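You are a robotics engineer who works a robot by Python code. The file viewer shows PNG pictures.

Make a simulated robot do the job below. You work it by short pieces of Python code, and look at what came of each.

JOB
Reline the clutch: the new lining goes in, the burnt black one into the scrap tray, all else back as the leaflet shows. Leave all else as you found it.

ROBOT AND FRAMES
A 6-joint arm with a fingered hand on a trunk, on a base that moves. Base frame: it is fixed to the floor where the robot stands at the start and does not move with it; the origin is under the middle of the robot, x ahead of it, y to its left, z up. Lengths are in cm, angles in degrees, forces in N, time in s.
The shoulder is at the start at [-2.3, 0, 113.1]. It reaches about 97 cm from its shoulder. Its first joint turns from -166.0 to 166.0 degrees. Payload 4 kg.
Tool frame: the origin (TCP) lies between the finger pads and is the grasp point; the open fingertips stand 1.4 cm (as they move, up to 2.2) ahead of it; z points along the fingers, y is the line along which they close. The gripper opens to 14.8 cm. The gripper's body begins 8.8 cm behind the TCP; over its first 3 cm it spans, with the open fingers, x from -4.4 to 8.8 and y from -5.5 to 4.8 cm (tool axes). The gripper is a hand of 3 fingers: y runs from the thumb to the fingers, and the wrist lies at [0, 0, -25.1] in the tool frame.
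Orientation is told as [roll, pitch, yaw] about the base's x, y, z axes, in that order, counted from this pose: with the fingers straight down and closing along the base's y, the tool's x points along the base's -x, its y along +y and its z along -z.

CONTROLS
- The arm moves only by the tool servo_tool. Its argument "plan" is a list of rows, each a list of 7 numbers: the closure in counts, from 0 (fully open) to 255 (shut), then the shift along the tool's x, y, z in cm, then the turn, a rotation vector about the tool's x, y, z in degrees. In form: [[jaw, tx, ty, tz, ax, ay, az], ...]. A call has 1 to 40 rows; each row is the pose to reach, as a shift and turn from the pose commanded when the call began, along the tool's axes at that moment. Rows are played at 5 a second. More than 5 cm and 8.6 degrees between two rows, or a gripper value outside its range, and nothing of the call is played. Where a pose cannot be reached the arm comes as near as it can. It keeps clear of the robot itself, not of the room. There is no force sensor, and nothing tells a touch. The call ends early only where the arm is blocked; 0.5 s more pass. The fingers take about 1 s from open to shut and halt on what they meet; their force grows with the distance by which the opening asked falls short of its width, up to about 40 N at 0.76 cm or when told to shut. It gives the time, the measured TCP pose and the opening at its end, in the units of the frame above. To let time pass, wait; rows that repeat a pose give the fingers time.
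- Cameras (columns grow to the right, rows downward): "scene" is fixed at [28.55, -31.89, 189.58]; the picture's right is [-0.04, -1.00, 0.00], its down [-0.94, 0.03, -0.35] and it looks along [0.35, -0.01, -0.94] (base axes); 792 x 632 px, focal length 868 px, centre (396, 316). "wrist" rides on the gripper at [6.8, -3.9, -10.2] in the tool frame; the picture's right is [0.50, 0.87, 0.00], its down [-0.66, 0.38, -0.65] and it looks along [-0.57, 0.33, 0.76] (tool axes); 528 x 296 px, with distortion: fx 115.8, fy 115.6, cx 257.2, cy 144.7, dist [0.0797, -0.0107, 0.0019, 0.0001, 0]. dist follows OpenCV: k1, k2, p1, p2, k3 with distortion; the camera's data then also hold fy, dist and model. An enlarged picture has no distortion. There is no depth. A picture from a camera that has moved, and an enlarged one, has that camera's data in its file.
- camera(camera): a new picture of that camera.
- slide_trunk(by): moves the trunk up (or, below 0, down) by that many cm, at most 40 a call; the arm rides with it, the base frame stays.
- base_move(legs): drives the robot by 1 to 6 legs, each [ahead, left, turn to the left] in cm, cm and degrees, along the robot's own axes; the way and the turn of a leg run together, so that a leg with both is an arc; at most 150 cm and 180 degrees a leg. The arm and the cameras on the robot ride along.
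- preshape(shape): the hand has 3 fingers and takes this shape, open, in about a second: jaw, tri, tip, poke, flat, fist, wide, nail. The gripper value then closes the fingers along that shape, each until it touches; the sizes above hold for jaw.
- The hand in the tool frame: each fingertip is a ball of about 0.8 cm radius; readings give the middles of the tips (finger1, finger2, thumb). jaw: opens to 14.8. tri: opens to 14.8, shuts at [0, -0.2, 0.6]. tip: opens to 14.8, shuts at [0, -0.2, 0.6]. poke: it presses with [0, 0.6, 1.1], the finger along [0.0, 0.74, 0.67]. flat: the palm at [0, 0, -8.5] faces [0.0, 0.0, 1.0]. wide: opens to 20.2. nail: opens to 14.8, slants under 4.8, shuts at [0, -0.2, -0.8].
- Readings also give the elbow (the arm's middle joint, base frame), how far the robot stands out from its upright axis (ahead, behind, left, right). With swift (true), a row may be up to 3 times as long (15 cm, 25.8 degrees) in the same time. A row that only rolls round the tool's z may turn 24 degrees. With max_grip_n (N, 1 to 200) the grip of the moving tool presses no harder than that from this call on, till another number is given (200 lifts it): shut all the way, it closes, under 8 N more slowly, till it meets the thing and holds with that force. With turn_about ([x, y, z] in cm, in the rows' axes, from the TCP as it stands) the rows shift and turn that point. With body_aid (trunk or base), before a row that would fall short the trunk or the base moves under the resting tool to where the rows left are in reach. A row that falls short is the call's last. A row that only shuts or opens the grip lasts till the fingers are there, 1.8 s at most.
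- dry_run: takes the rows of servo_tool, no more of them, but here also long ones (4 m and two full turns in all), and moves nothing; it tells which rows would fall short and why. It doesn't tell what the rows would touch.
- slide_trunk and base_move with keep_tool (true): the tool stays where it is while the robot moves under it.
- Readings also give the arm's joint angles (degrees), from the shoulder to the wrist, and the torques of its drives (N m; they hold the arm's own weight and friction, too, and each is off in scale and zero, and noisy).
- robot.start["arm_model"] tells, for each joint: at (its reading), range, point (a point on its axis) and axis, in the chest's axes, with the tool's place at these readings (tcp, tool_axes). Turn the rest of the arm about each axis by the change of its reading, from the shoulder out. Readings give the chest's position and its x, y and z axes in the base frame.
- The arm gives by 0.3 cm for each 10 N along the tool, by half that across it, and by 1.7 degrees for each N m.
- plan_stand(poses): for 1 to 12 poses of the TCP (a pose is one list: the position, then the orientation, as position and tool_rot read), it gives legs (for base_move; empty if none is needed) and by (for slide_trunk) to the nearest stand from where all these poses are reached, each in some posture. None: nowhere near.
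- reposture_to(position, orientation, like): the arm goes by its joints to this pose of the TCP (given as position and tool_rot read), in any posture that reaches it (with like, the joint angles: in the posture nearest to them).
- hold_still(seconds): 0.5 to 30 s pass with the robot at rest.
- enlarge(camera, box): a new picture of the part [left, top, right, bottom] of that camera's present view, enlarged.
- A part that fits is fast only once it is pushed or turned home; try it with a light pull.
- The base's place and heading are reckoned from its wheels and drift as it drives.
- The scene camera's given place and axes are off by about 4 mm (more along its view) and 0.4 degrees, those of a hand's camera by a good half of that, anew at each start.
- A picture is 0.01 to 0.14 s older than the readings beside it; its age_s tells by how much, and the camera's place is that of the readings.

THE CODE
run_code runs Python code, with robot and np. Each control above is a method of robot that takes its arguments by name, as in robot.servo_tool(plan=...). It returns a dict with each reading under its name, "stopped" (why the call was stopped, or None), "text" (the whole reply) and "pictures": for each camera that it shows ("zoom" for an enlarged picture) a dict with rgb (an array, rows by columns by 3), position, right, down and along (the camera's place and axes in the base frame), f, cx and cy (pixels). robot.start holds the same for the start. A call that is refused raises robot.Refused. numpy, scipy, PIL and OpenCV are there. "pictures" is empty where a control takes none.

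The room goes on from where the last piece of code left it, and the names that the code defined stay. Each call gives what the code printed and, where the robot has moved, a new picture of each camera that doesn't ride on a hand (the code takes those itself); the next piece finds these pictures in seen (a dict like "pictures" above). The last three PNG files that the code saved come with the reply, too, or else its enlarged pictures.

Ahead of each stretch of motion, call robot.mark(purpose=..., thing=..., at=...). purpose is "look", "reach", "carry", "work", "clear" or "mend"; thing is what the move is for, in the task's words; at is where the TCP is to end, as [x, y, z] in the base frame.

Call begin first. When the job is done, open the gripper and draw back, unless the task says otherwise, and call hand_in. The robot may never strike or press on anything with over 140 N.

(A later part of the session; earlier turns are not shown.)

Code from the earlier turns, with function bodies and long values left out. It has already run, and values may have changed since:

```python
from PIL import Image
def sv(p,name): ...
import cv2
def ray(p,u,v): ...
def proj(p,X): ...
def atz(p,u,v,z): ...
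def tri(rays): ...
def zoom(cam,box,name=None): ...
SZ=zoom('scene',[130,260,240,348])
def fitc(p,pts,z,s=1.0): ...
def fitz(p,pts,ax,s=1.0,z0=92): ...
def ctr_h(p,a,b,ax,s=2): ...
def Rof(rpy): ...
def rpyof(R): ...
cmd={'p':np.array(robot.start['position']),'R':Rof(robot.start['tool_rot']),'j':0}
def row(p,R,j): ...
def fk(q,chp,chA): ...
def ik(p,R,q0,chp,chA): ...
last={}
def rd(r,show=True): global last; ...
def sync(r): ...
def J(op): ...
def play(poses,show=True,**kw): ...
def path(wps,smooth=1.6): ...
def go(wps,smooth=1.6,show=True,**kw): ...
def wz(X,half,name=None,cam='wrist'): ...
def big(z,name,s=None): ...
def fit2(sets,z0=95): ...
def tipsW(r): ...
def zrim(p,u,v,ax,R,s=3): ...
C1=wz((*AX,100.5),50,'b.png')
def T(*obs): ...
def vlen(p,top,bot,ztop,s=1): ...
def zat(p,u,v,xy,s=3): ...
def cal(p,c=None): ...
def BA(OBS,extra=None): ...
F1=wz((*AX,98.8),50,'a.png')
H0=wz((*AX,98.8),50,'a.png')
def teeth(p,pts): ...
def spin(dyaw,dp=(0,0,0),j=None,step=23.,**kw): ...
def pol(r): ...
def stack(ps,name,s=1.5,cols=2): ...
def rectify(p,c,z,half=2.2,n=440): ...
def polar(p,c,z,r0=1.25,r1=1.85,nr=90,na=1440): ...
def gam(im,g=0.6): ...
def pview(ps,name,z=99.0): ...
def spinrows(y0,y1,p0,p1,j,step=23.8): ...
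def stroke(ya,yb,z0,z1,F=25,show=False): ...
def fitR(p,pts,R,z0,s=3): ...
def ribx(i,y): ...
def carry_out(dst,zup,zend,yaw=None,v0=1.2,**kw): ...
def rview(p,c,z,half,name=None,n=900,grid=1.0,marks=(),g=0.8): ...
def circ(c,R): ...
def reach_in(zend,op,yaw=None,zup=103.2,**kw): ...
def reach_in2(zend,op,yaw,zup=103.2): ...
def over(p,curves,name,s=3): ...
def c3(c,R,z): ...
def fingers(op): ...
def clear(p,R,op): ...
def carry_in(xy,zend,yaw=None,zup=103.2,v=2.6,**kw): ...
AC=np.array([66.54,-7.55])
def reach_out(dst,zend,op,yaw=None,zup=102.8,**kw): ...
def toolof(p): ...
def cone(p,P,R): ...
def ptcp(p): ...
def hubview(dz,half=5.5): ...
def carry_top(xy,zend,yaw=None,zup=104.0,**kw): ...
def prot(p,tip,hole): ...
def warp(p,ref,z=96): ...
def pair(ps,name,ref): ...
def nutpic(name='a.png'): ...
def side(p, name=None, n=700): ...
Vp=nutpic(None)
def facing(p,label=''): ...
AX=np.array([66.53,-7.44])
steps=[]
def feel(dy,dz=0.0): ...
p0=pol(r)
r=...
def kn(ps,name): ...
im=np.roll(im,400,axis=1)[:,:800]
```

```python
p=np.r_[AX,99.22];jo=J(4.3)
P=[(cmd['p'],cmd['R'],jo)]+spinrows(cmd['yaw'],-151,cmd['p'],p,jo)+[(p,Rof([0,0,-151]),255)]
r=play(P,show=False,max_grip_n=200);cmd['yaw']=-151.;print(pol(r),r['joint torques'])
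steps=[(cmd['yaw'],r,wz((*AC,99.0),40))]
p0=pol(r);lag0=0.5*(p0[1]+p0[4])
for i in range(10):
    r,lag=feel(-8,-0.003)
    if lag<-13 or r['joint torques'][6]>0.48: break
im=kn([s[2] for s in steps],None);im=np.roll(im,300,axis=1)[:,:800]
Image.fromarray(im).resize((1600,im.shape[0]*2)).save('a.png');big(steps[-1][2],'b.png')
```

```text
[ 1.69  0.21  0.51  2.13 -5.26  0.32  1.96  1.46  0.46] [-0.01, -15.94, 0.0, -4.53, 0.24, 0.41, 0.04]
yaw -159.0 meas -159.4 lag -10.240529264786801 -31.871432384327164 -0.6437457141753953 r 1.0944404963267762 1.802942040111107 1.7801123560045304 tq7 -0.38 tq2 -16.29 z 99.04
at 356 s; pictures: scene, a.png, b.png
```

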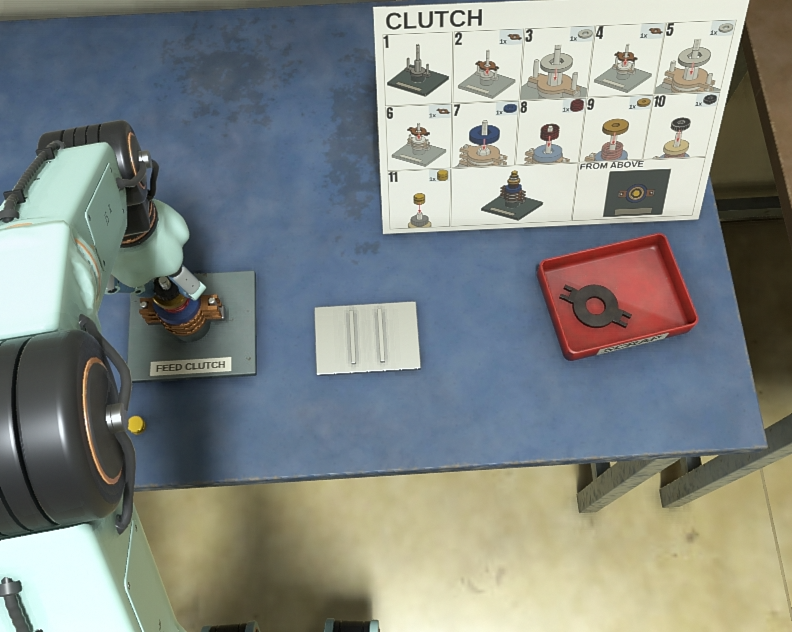

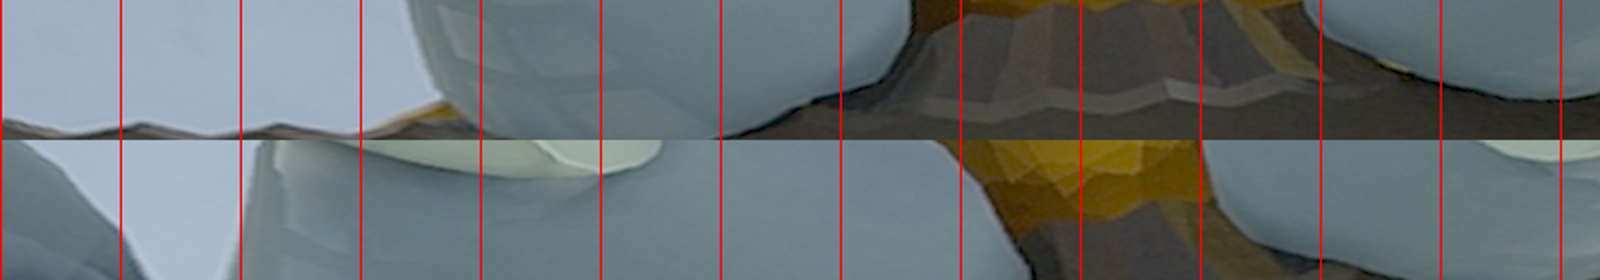

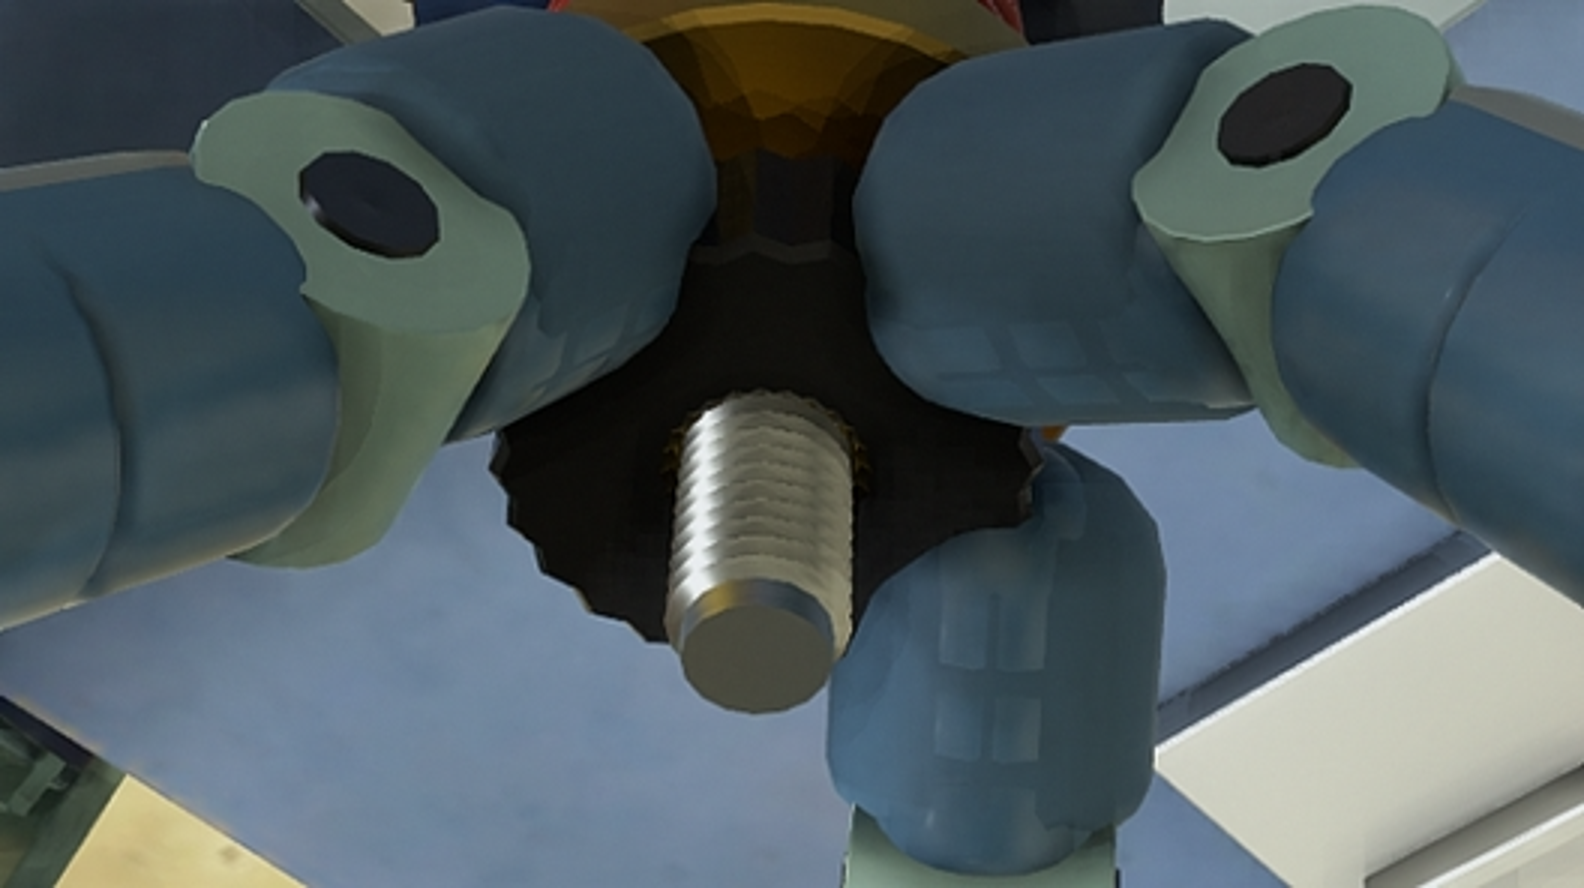

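```python
robot.mark(purpose="mend", thing="knurled nut", at=[*AX,99.2])
print(last['fingertips'],last['joint torques'])
r=play([(cmd['p'],cmd['R'],J(4.4))]);print(pol(r))
Vq=wz((*AC,99.0),40);big(Vq,'b.png')
def kn2(ps,name,z=98.97):
    ims=[]
    for p,tip in ps:
        q=cal(p);t,o=ptcp(p)
        c=atz(q,tip[0]/3,tip[1]/3,100.5)[:2]
        ims.append(gam(polar(p,c,z,1.3,2.1,70),0.5))
    im=np.vstack(ims)
    for a in range(0,360,15): im[:,a*4]=[255,0,0]
    return im
big(steps[0][2],'a.png')
Image.fromarray(np.hstack([facing(F1,'F1'),facing(H0,'H0'),facing(Vq,'now')])).save('c.png')
```

```text
[[1.03, 0.37, 0.15], [-0.85, 1.59, 0.2], [-0.02, -1.78, 0.34]] [-0.01, -16.29, 0.3, -0.28, -0.04, 3.46, -0.38]
t 357.6 pos [66.45, -7.37, 99.16] rot [0.2, 0.0, -159.1] open 4.42 stop None | err [-0.08  0.07 -0.06]
   tips [[2.59, 1.54, 0.62], [-2.63, 1.47, 0.63], [-0.01, -2.99, 0.57]] q [-9.2, 20.8, 0.0, 103.5, -1.9, 48.5, 79.7] tq [0.29, -16.19, 0.29, -5.8, 0.08, 0.07, -0.05]
[ 3.01  0.74  0.62  3.01  0.8   0.63  2.99 -0.19  0.57]
at 358 s; pictures: scene, b.png, a.png, c.png
```

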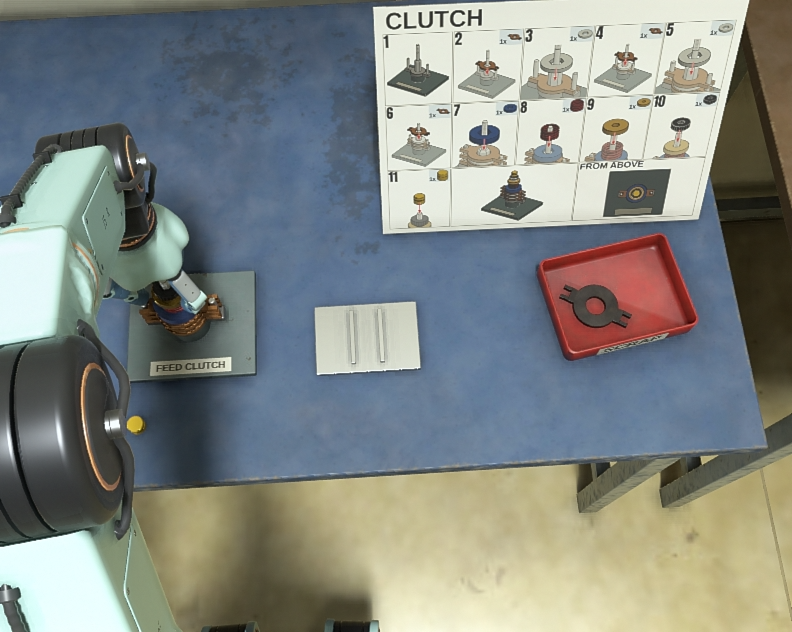

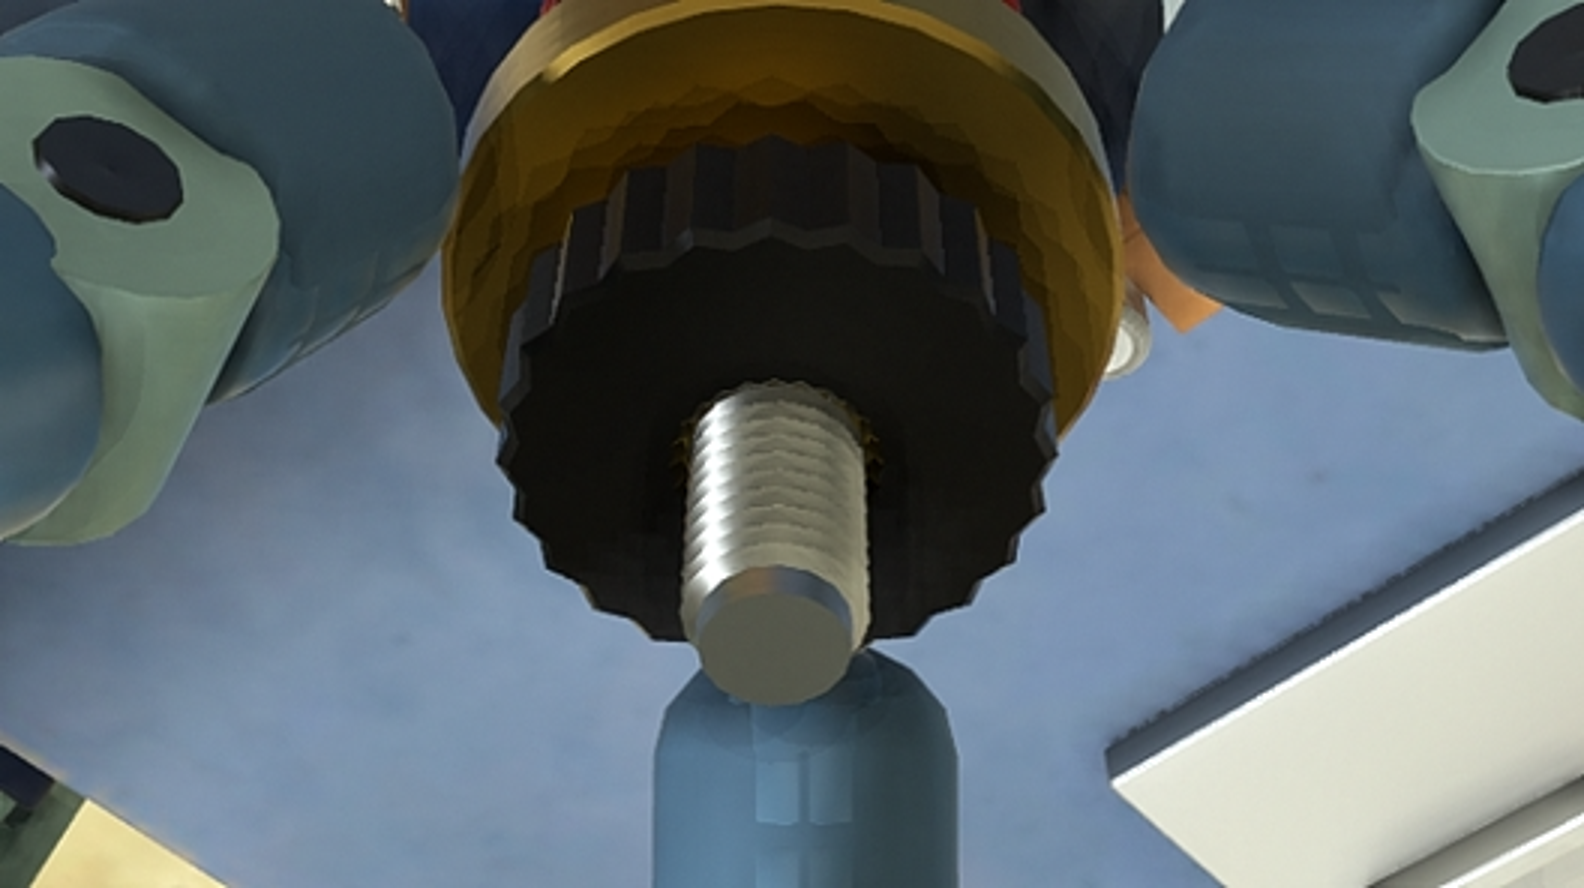

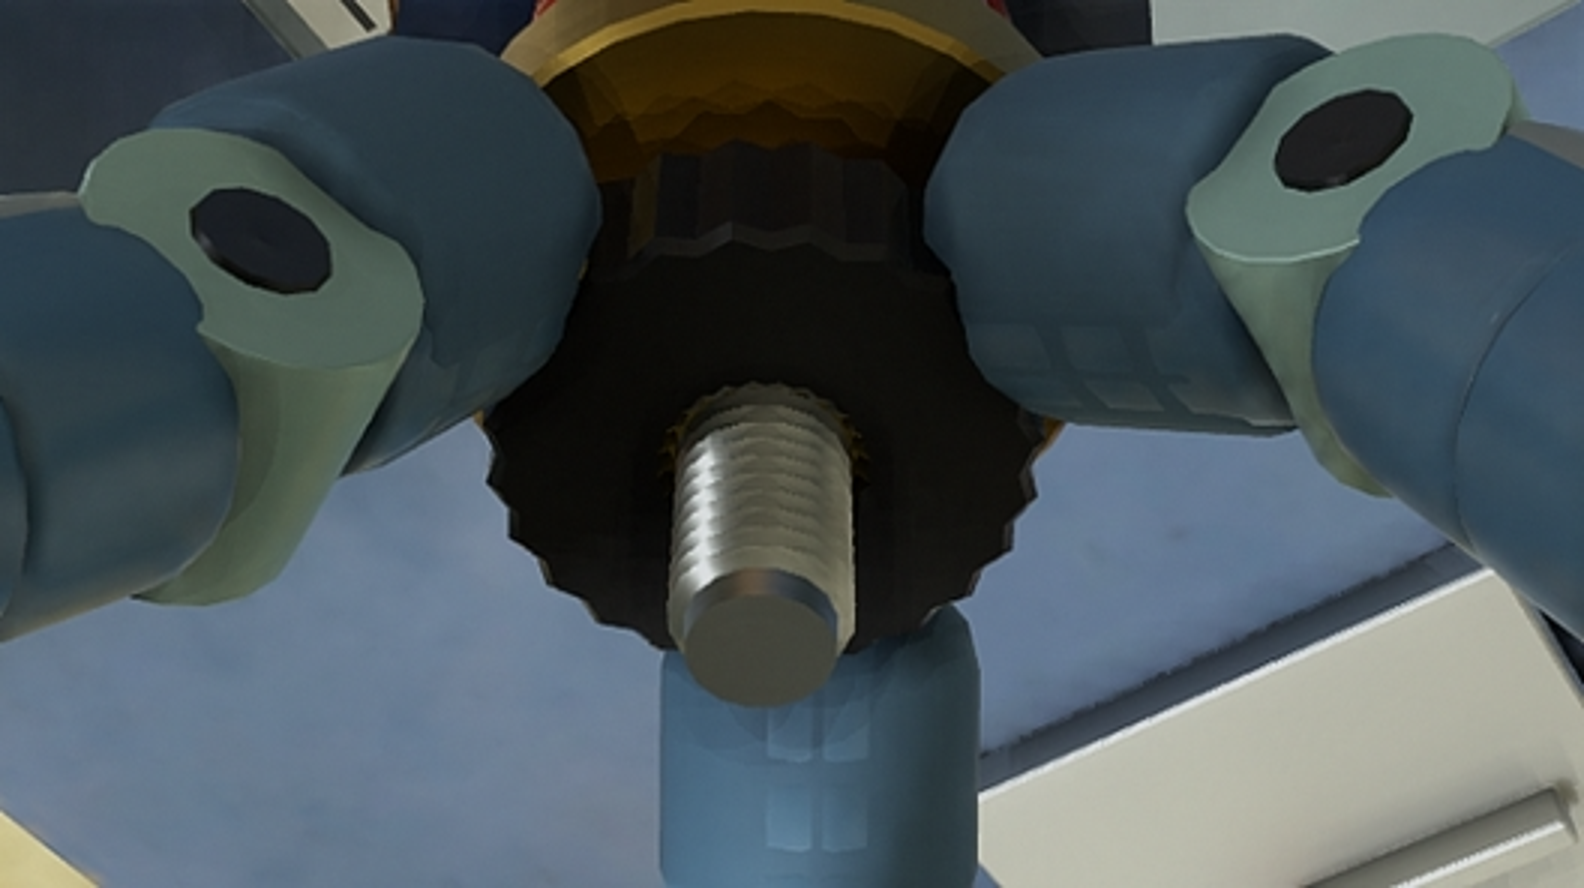

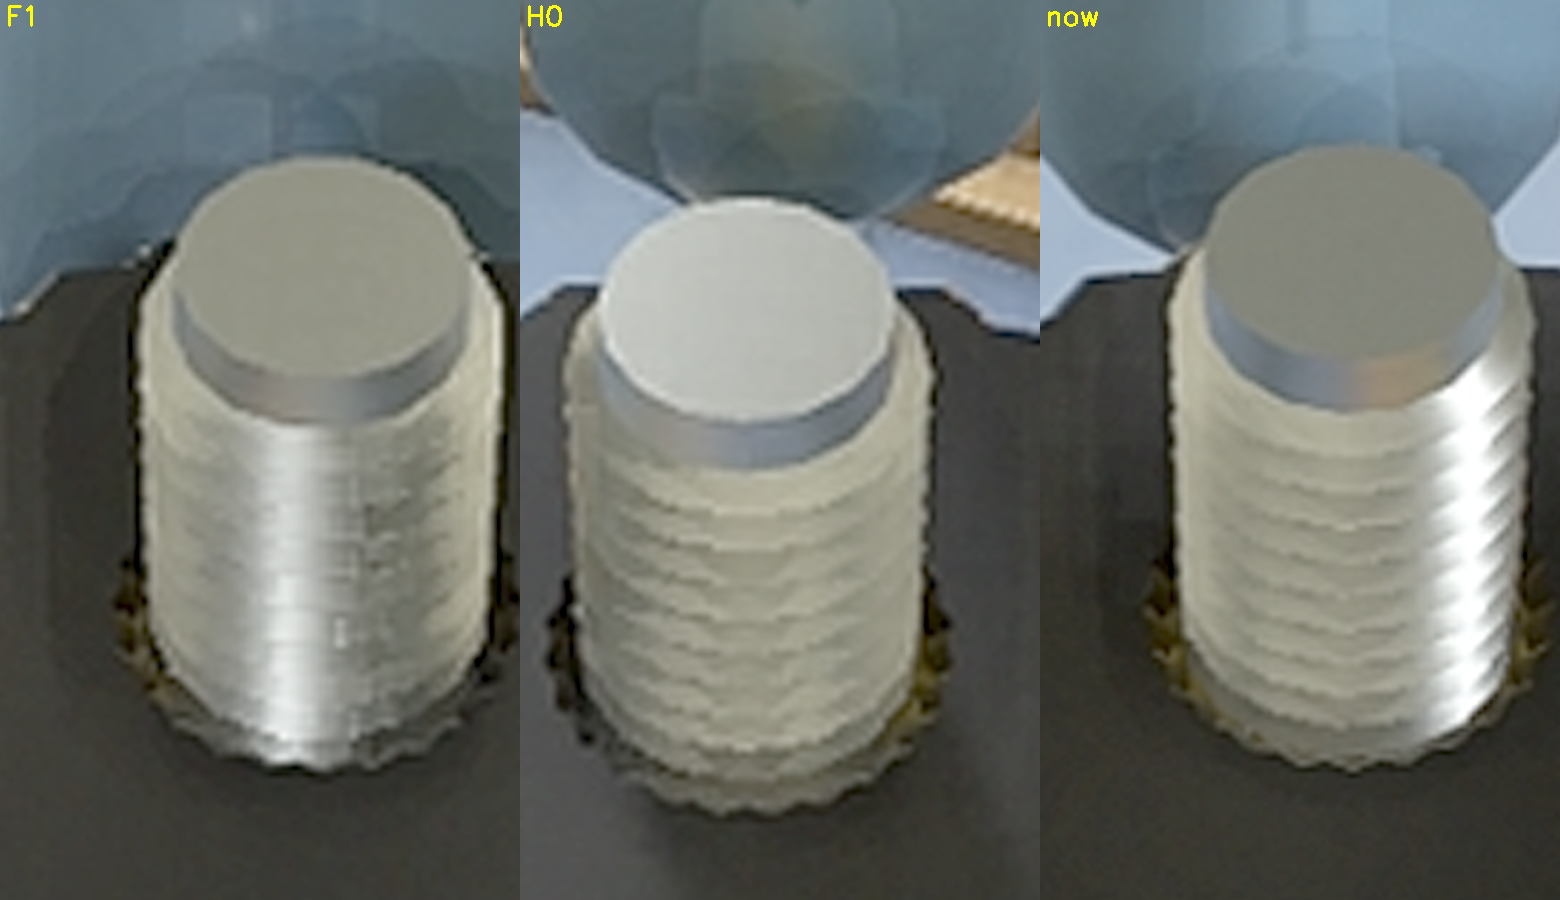

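```python
S_=robot.camera(camera='scene')['pictures']['scene']
Vr=wz((54.3,-1.3,86.2),25,None,cam='scene')
m=(Vr['rgb'][...,0].astype(int)-Vr['rgb'][...,2]>90);ys,xs=np.nonzero(m);print(atz(Vr,xs.mean(),ys.mean(),85.6))
D=np.array([53.75,-1.42])
robot.mark(purpose="reach", thing="yellow cap", at=[*D,86.7])
p=cmd['p'].copy();d=D-p[:2];u=d/np.linalg.norm(d)
r=go([((*p[:2],103.0),None,None,2.4),((*(p[:2]+u*7),103.2),-135,None,3.5),((*(D-u*1.0),95),-95,J(3.7),3.5),((*D,91),-88,None,3),((*D,88.8),None,None,1.6)])
Vs=wz((*D,86.25),60);t,o=ptcp(Vs);print(t,o);rview(Vs,t[:2],86.25,2.25,'b.png',grid=0.5)
big(C1,'a.png');print(ptcp(C1))
```

```text
[54.52 -0.94 85.6 ]
t 361.0 pos [53.63, -1.32, 88.74] rot [0.0, -0.2, -88.0] open 3.73 stop None | err [-0.12  0.1  -0.06]
   tips [[2.35, 1.31, 0.54], [-2.29, 1.33, 0.56], [0.0, -2.61, 0.57]] q [-21.1, 21.7, 0.0, 128.4, -7.0, 23.2, 25.5] tq [-0.43, -15.25, -0.32, -3.5, 0.0, 0.01, -0.04]
[53.52 -1.65 88.64] [  0.11  -0.3  -88.02]
(array([ 66.56,  -7.5 , 100.71]), array([ 0.04, -0.08, 31.62]))
at 361 s; pictures: scene, b.png, a.png
```

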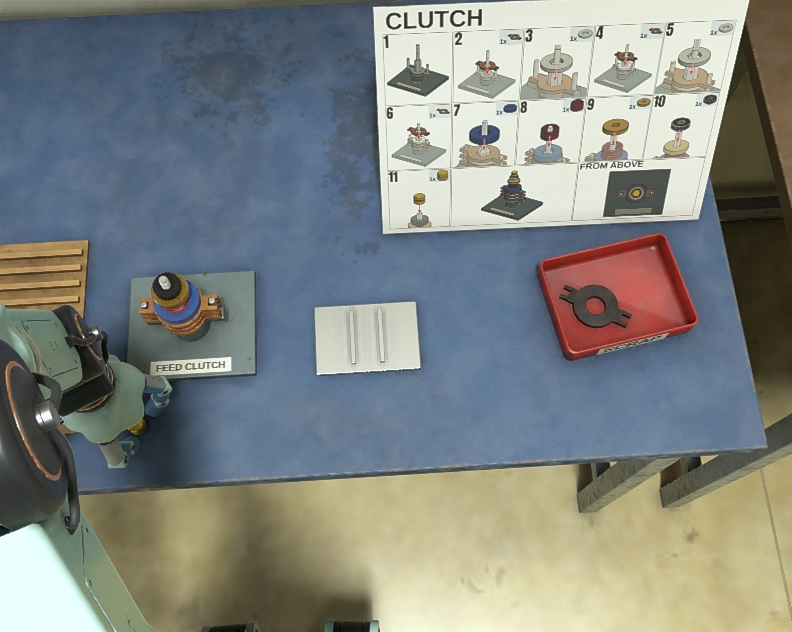

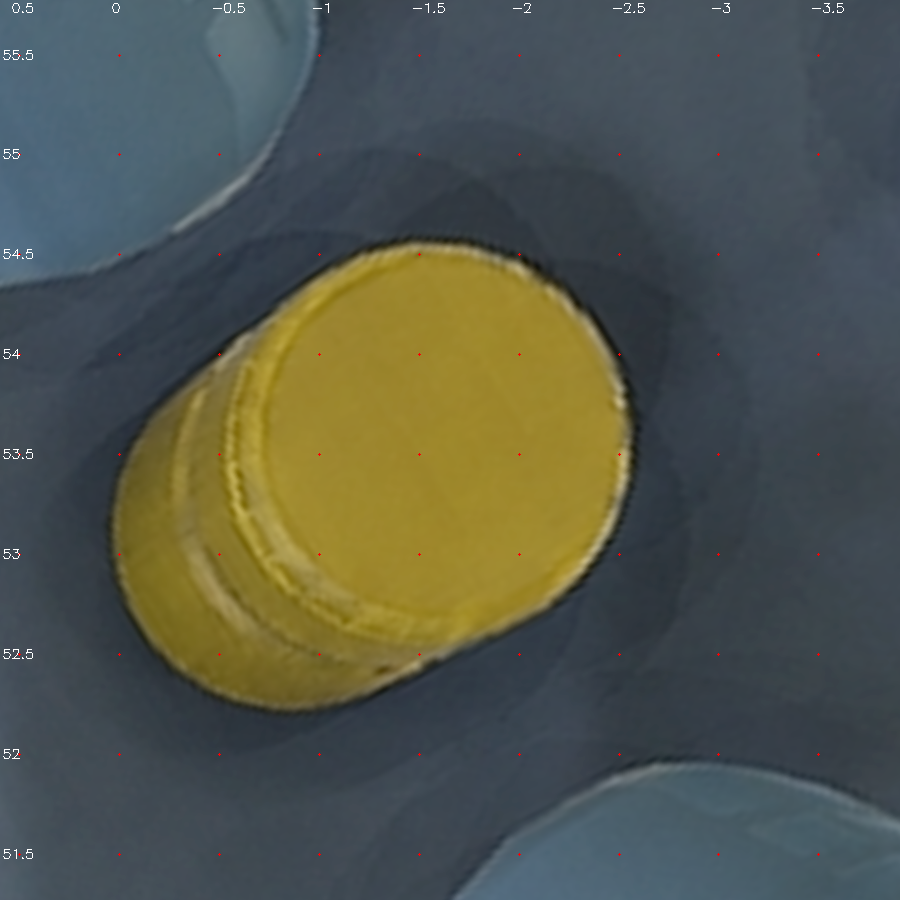

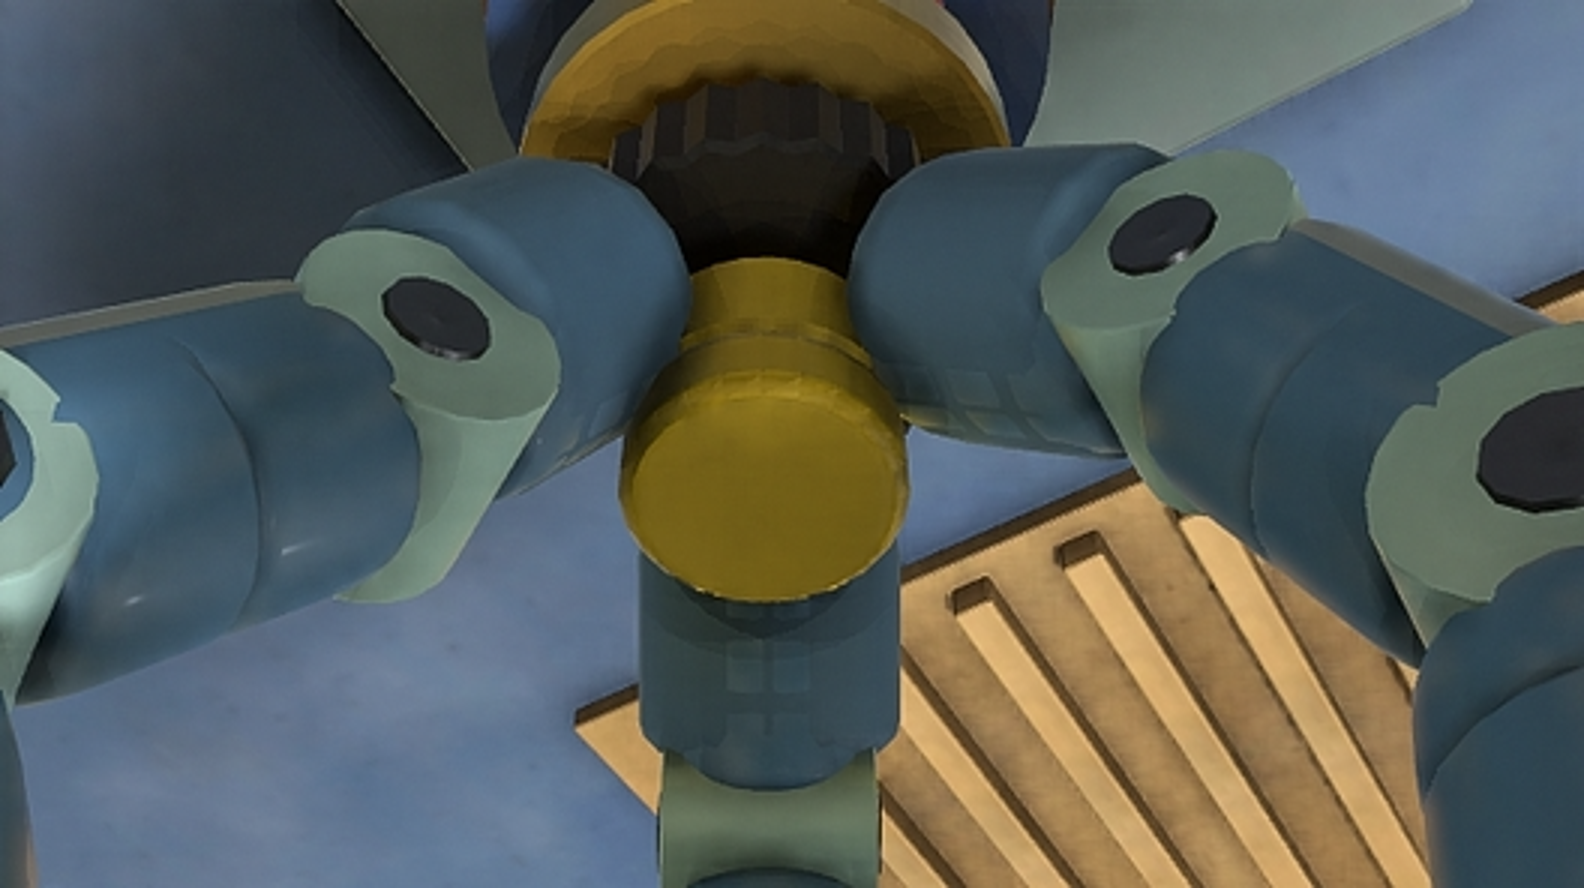

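```python
D=np.array([53.77,-1.30])
r=go([((*D,86.72),None,J(3.2),1.1)],show=False)
r=play([(cmd['p'],cmd['R'],255)],max_grip_n=18);print(pol(r))
Vt=wz((*D,86.3),50);t,o=ptcp(Vt);print(t,o);big(Vt,'a.png')
tc,_=ptcp(C1)
Image.fromarray(np.hstack([rview(Vt,t[:2],t[2]-0.1,1.5,None,n=750,grid=0.5),rview(C1,tc[:2],tc[2]+0.25,1.5,None,n=750,grid=0.5)])).save('b.png')
```

```text
t 363.4 pos [53.72, -1.38, 86.48] rot [0.0, -0.2, -88.0] open 1.66 stop None | err [-0.05 -0.08 -0.24]
   tips [[1.38, 0.73, 0.46], [-1.33, 0.82, 0.46], [0.02, -1.33, 0.46]] q [-21.0, 25.3, 0.0, 128.0, -8.0, 20.1, 26.5] tq [-0.01, -14.8, 0.05, -3.76, -0.03, 0.05, 0.03]
[ 1.56 -2.12  0.46  1.56 -1.66  0.46  1.33  0.86  0.46]
[53.69 -1.46 86.32] [ -0.02  -0.21 -88.07]
at 363 s; pictures: scene, a.png, b.png
```

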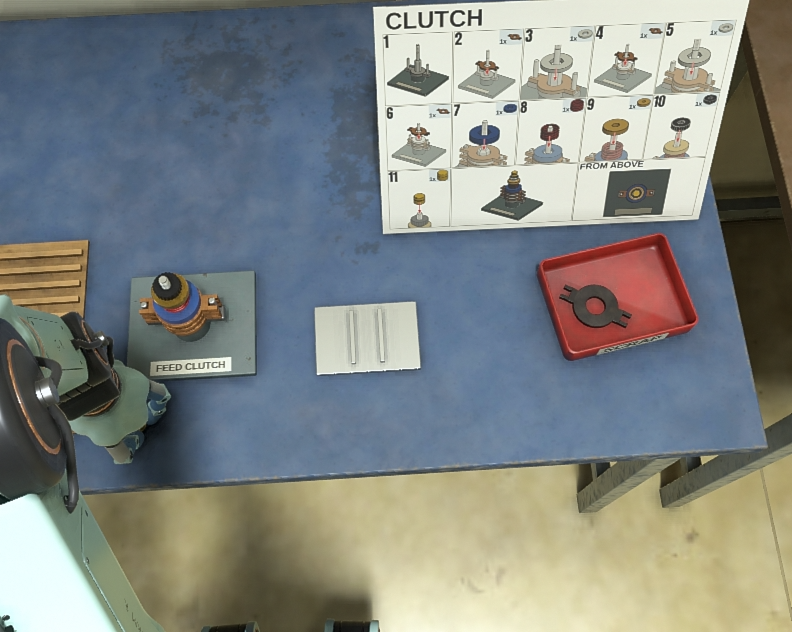

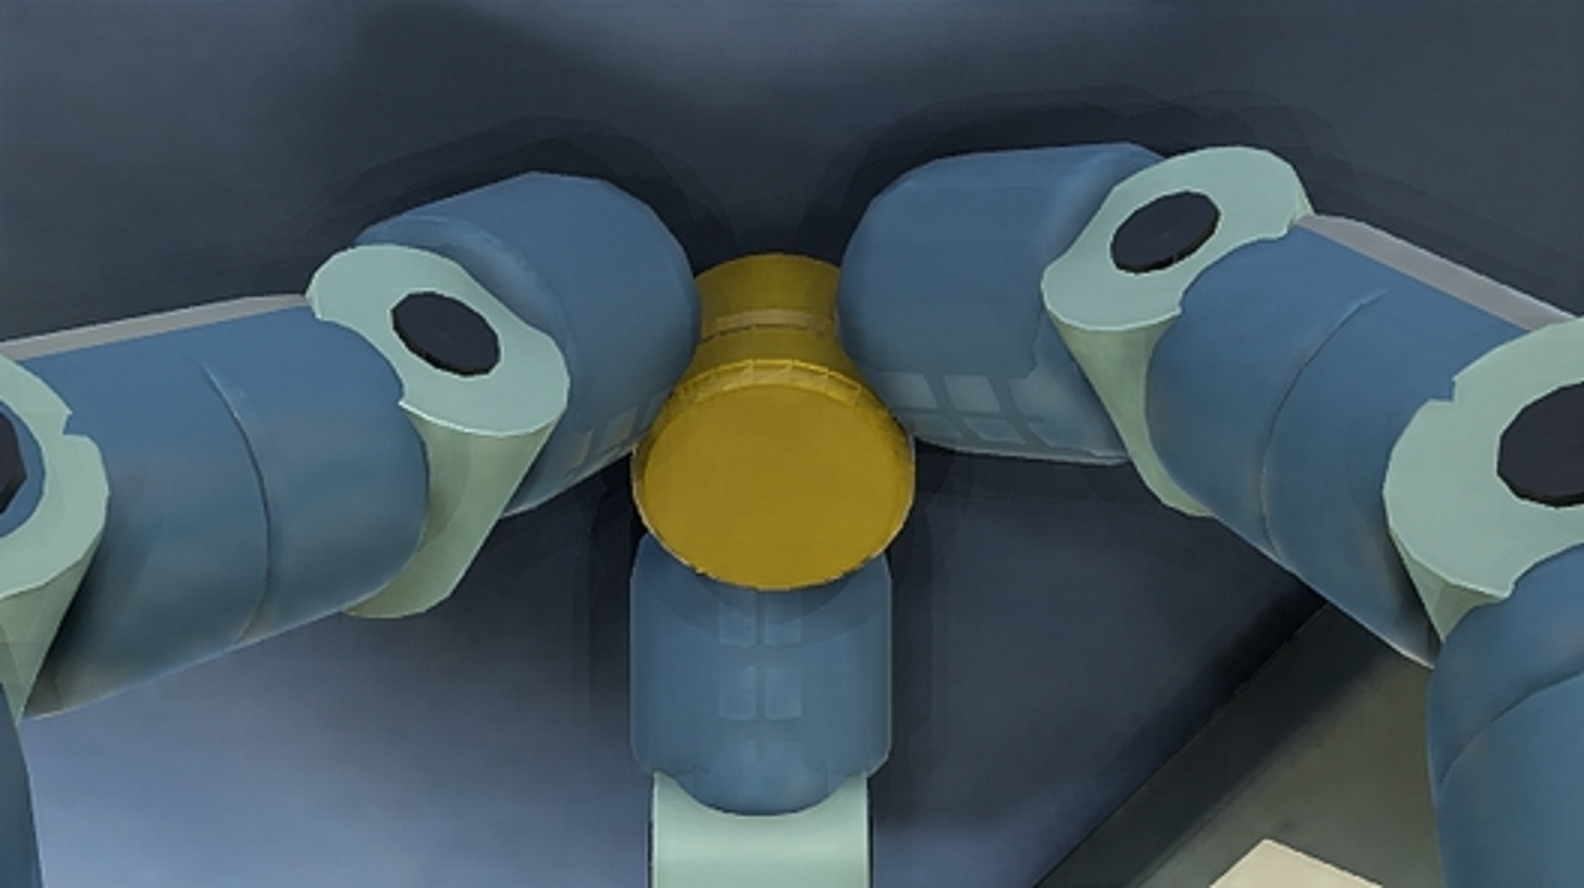

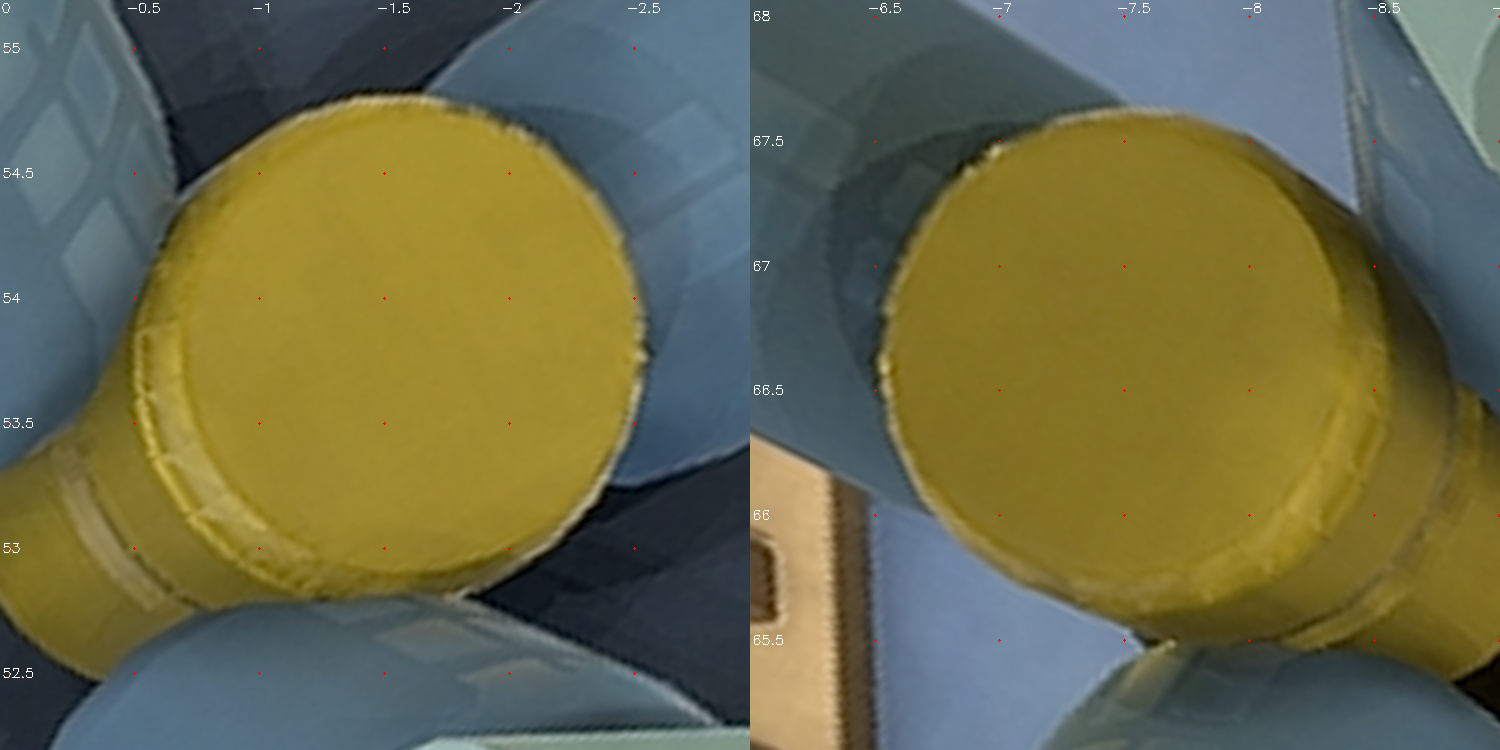

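```python
G=np.array([66.44,-7.44])
robot.mark(purpose="carry", thing="yellow cap", at=[*G,101.0])
r=carry_top(G,102.7);print(pol(r))
Vu=wz((*AC,100.5),60);t,o=ptcp(Vu);print(t,o);big(Vu,'a.png')
Vv=wz((67.2,-7.3,100.5),25,'b.png',cam='scene')
```

```text
t 366.3 pos [66.31, -7.39, 102.55] rot [0.0, -0.2, -88.0] open 1.63 stop None | err [-0.13  0.05 -0.15]
   tips [[1.26, 0.7, 0.44], [-1.33, 0.82, 0.46], [0.02, -1.33, 0.46]] q [-9.4, 17.6, 0.0, 102.1, -1.7, 53.1, 8.4] tq [-0.01, -16.34, 0.24, -5.92, 0.09, 0.06, -0.06]
[ 1.44 -0.95  0.44  1.56 -1.66  0.46  1.33  0.86  0.46]
[ 66.4   -7.5  102.54] [  0.12  -0.31 -88.01]
at 366 s; pictures: scene, a.png, b.png
```

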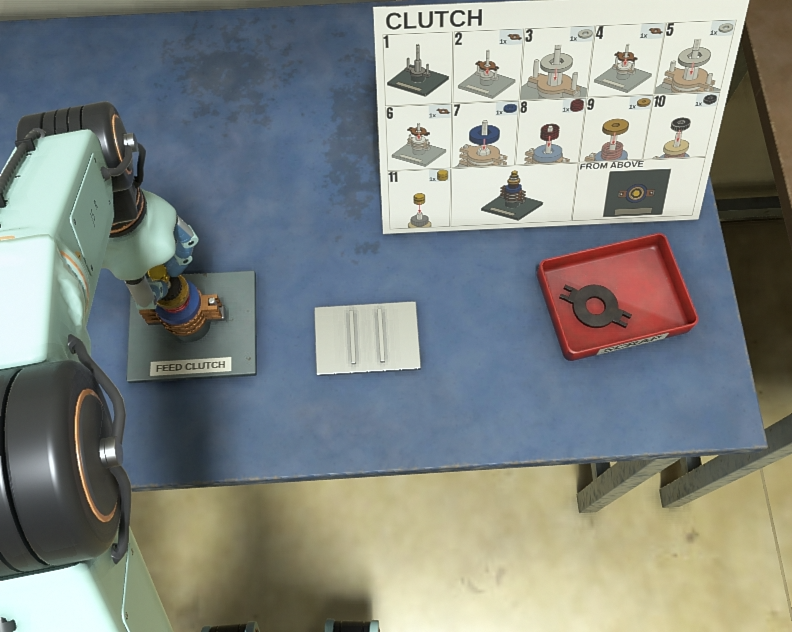

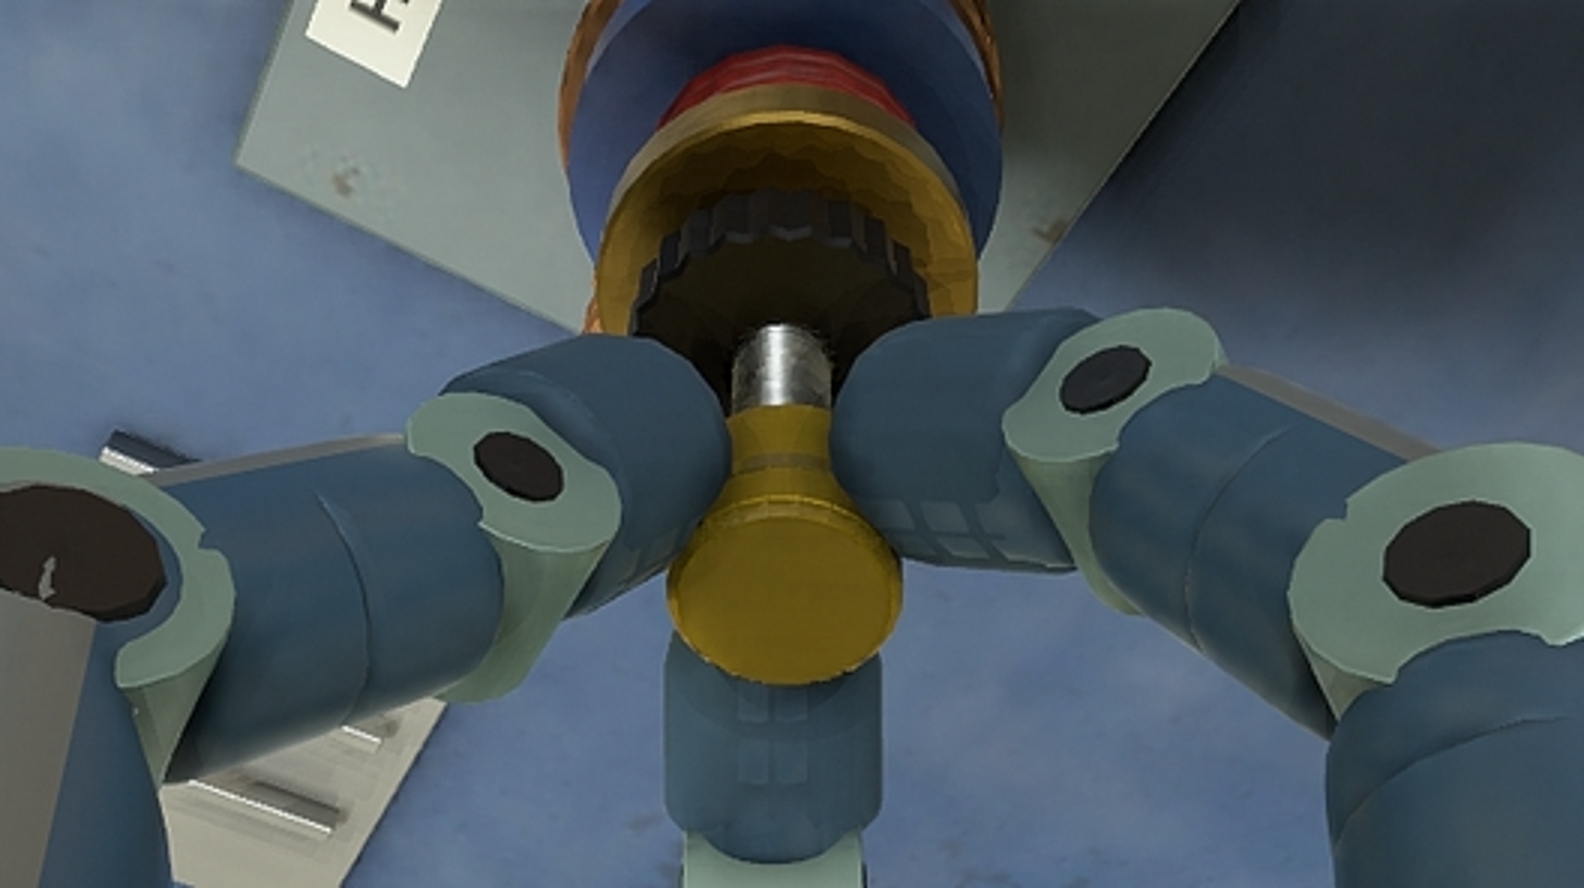

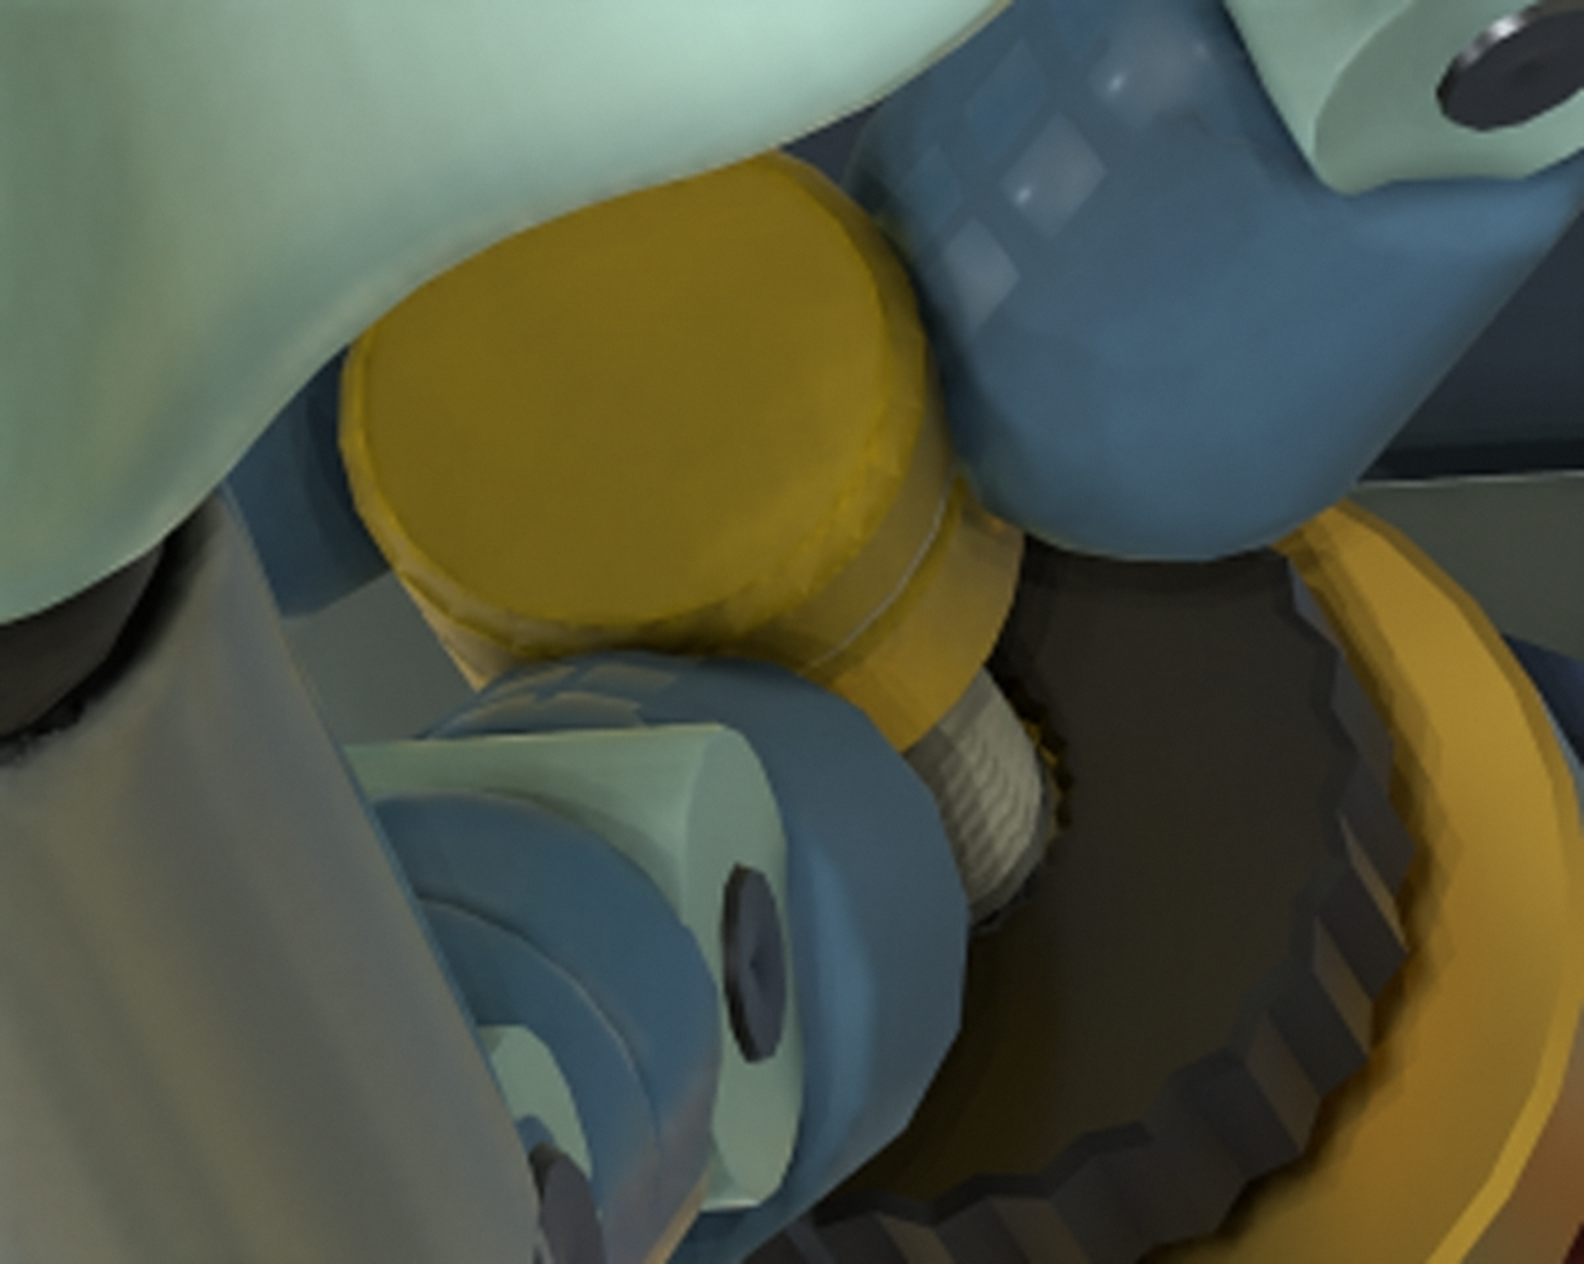

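```python
pts=[(365,400),(378,490),(420,560),(500,610),(600,622),(700,600),(790,545),(860,460),(884,360),(870,270),(830,200)]
for z in (102.4,102.7,103.0): print(z,fitc(Vv,pts,z,2))
big(SZ,'a.png')
```

```text
102.4 (array([67.36, -7.18,  0.91]), np.float64(0.028241341911420914))
102.7 (array([67.23, -7.27,  0.91]), np.float64(0.028144159060728757))
103.0 (array([67.09, -7.35,  0.9 ]), np.float64(0.028046976200971185))
at 366 s; pictures: a.png
```

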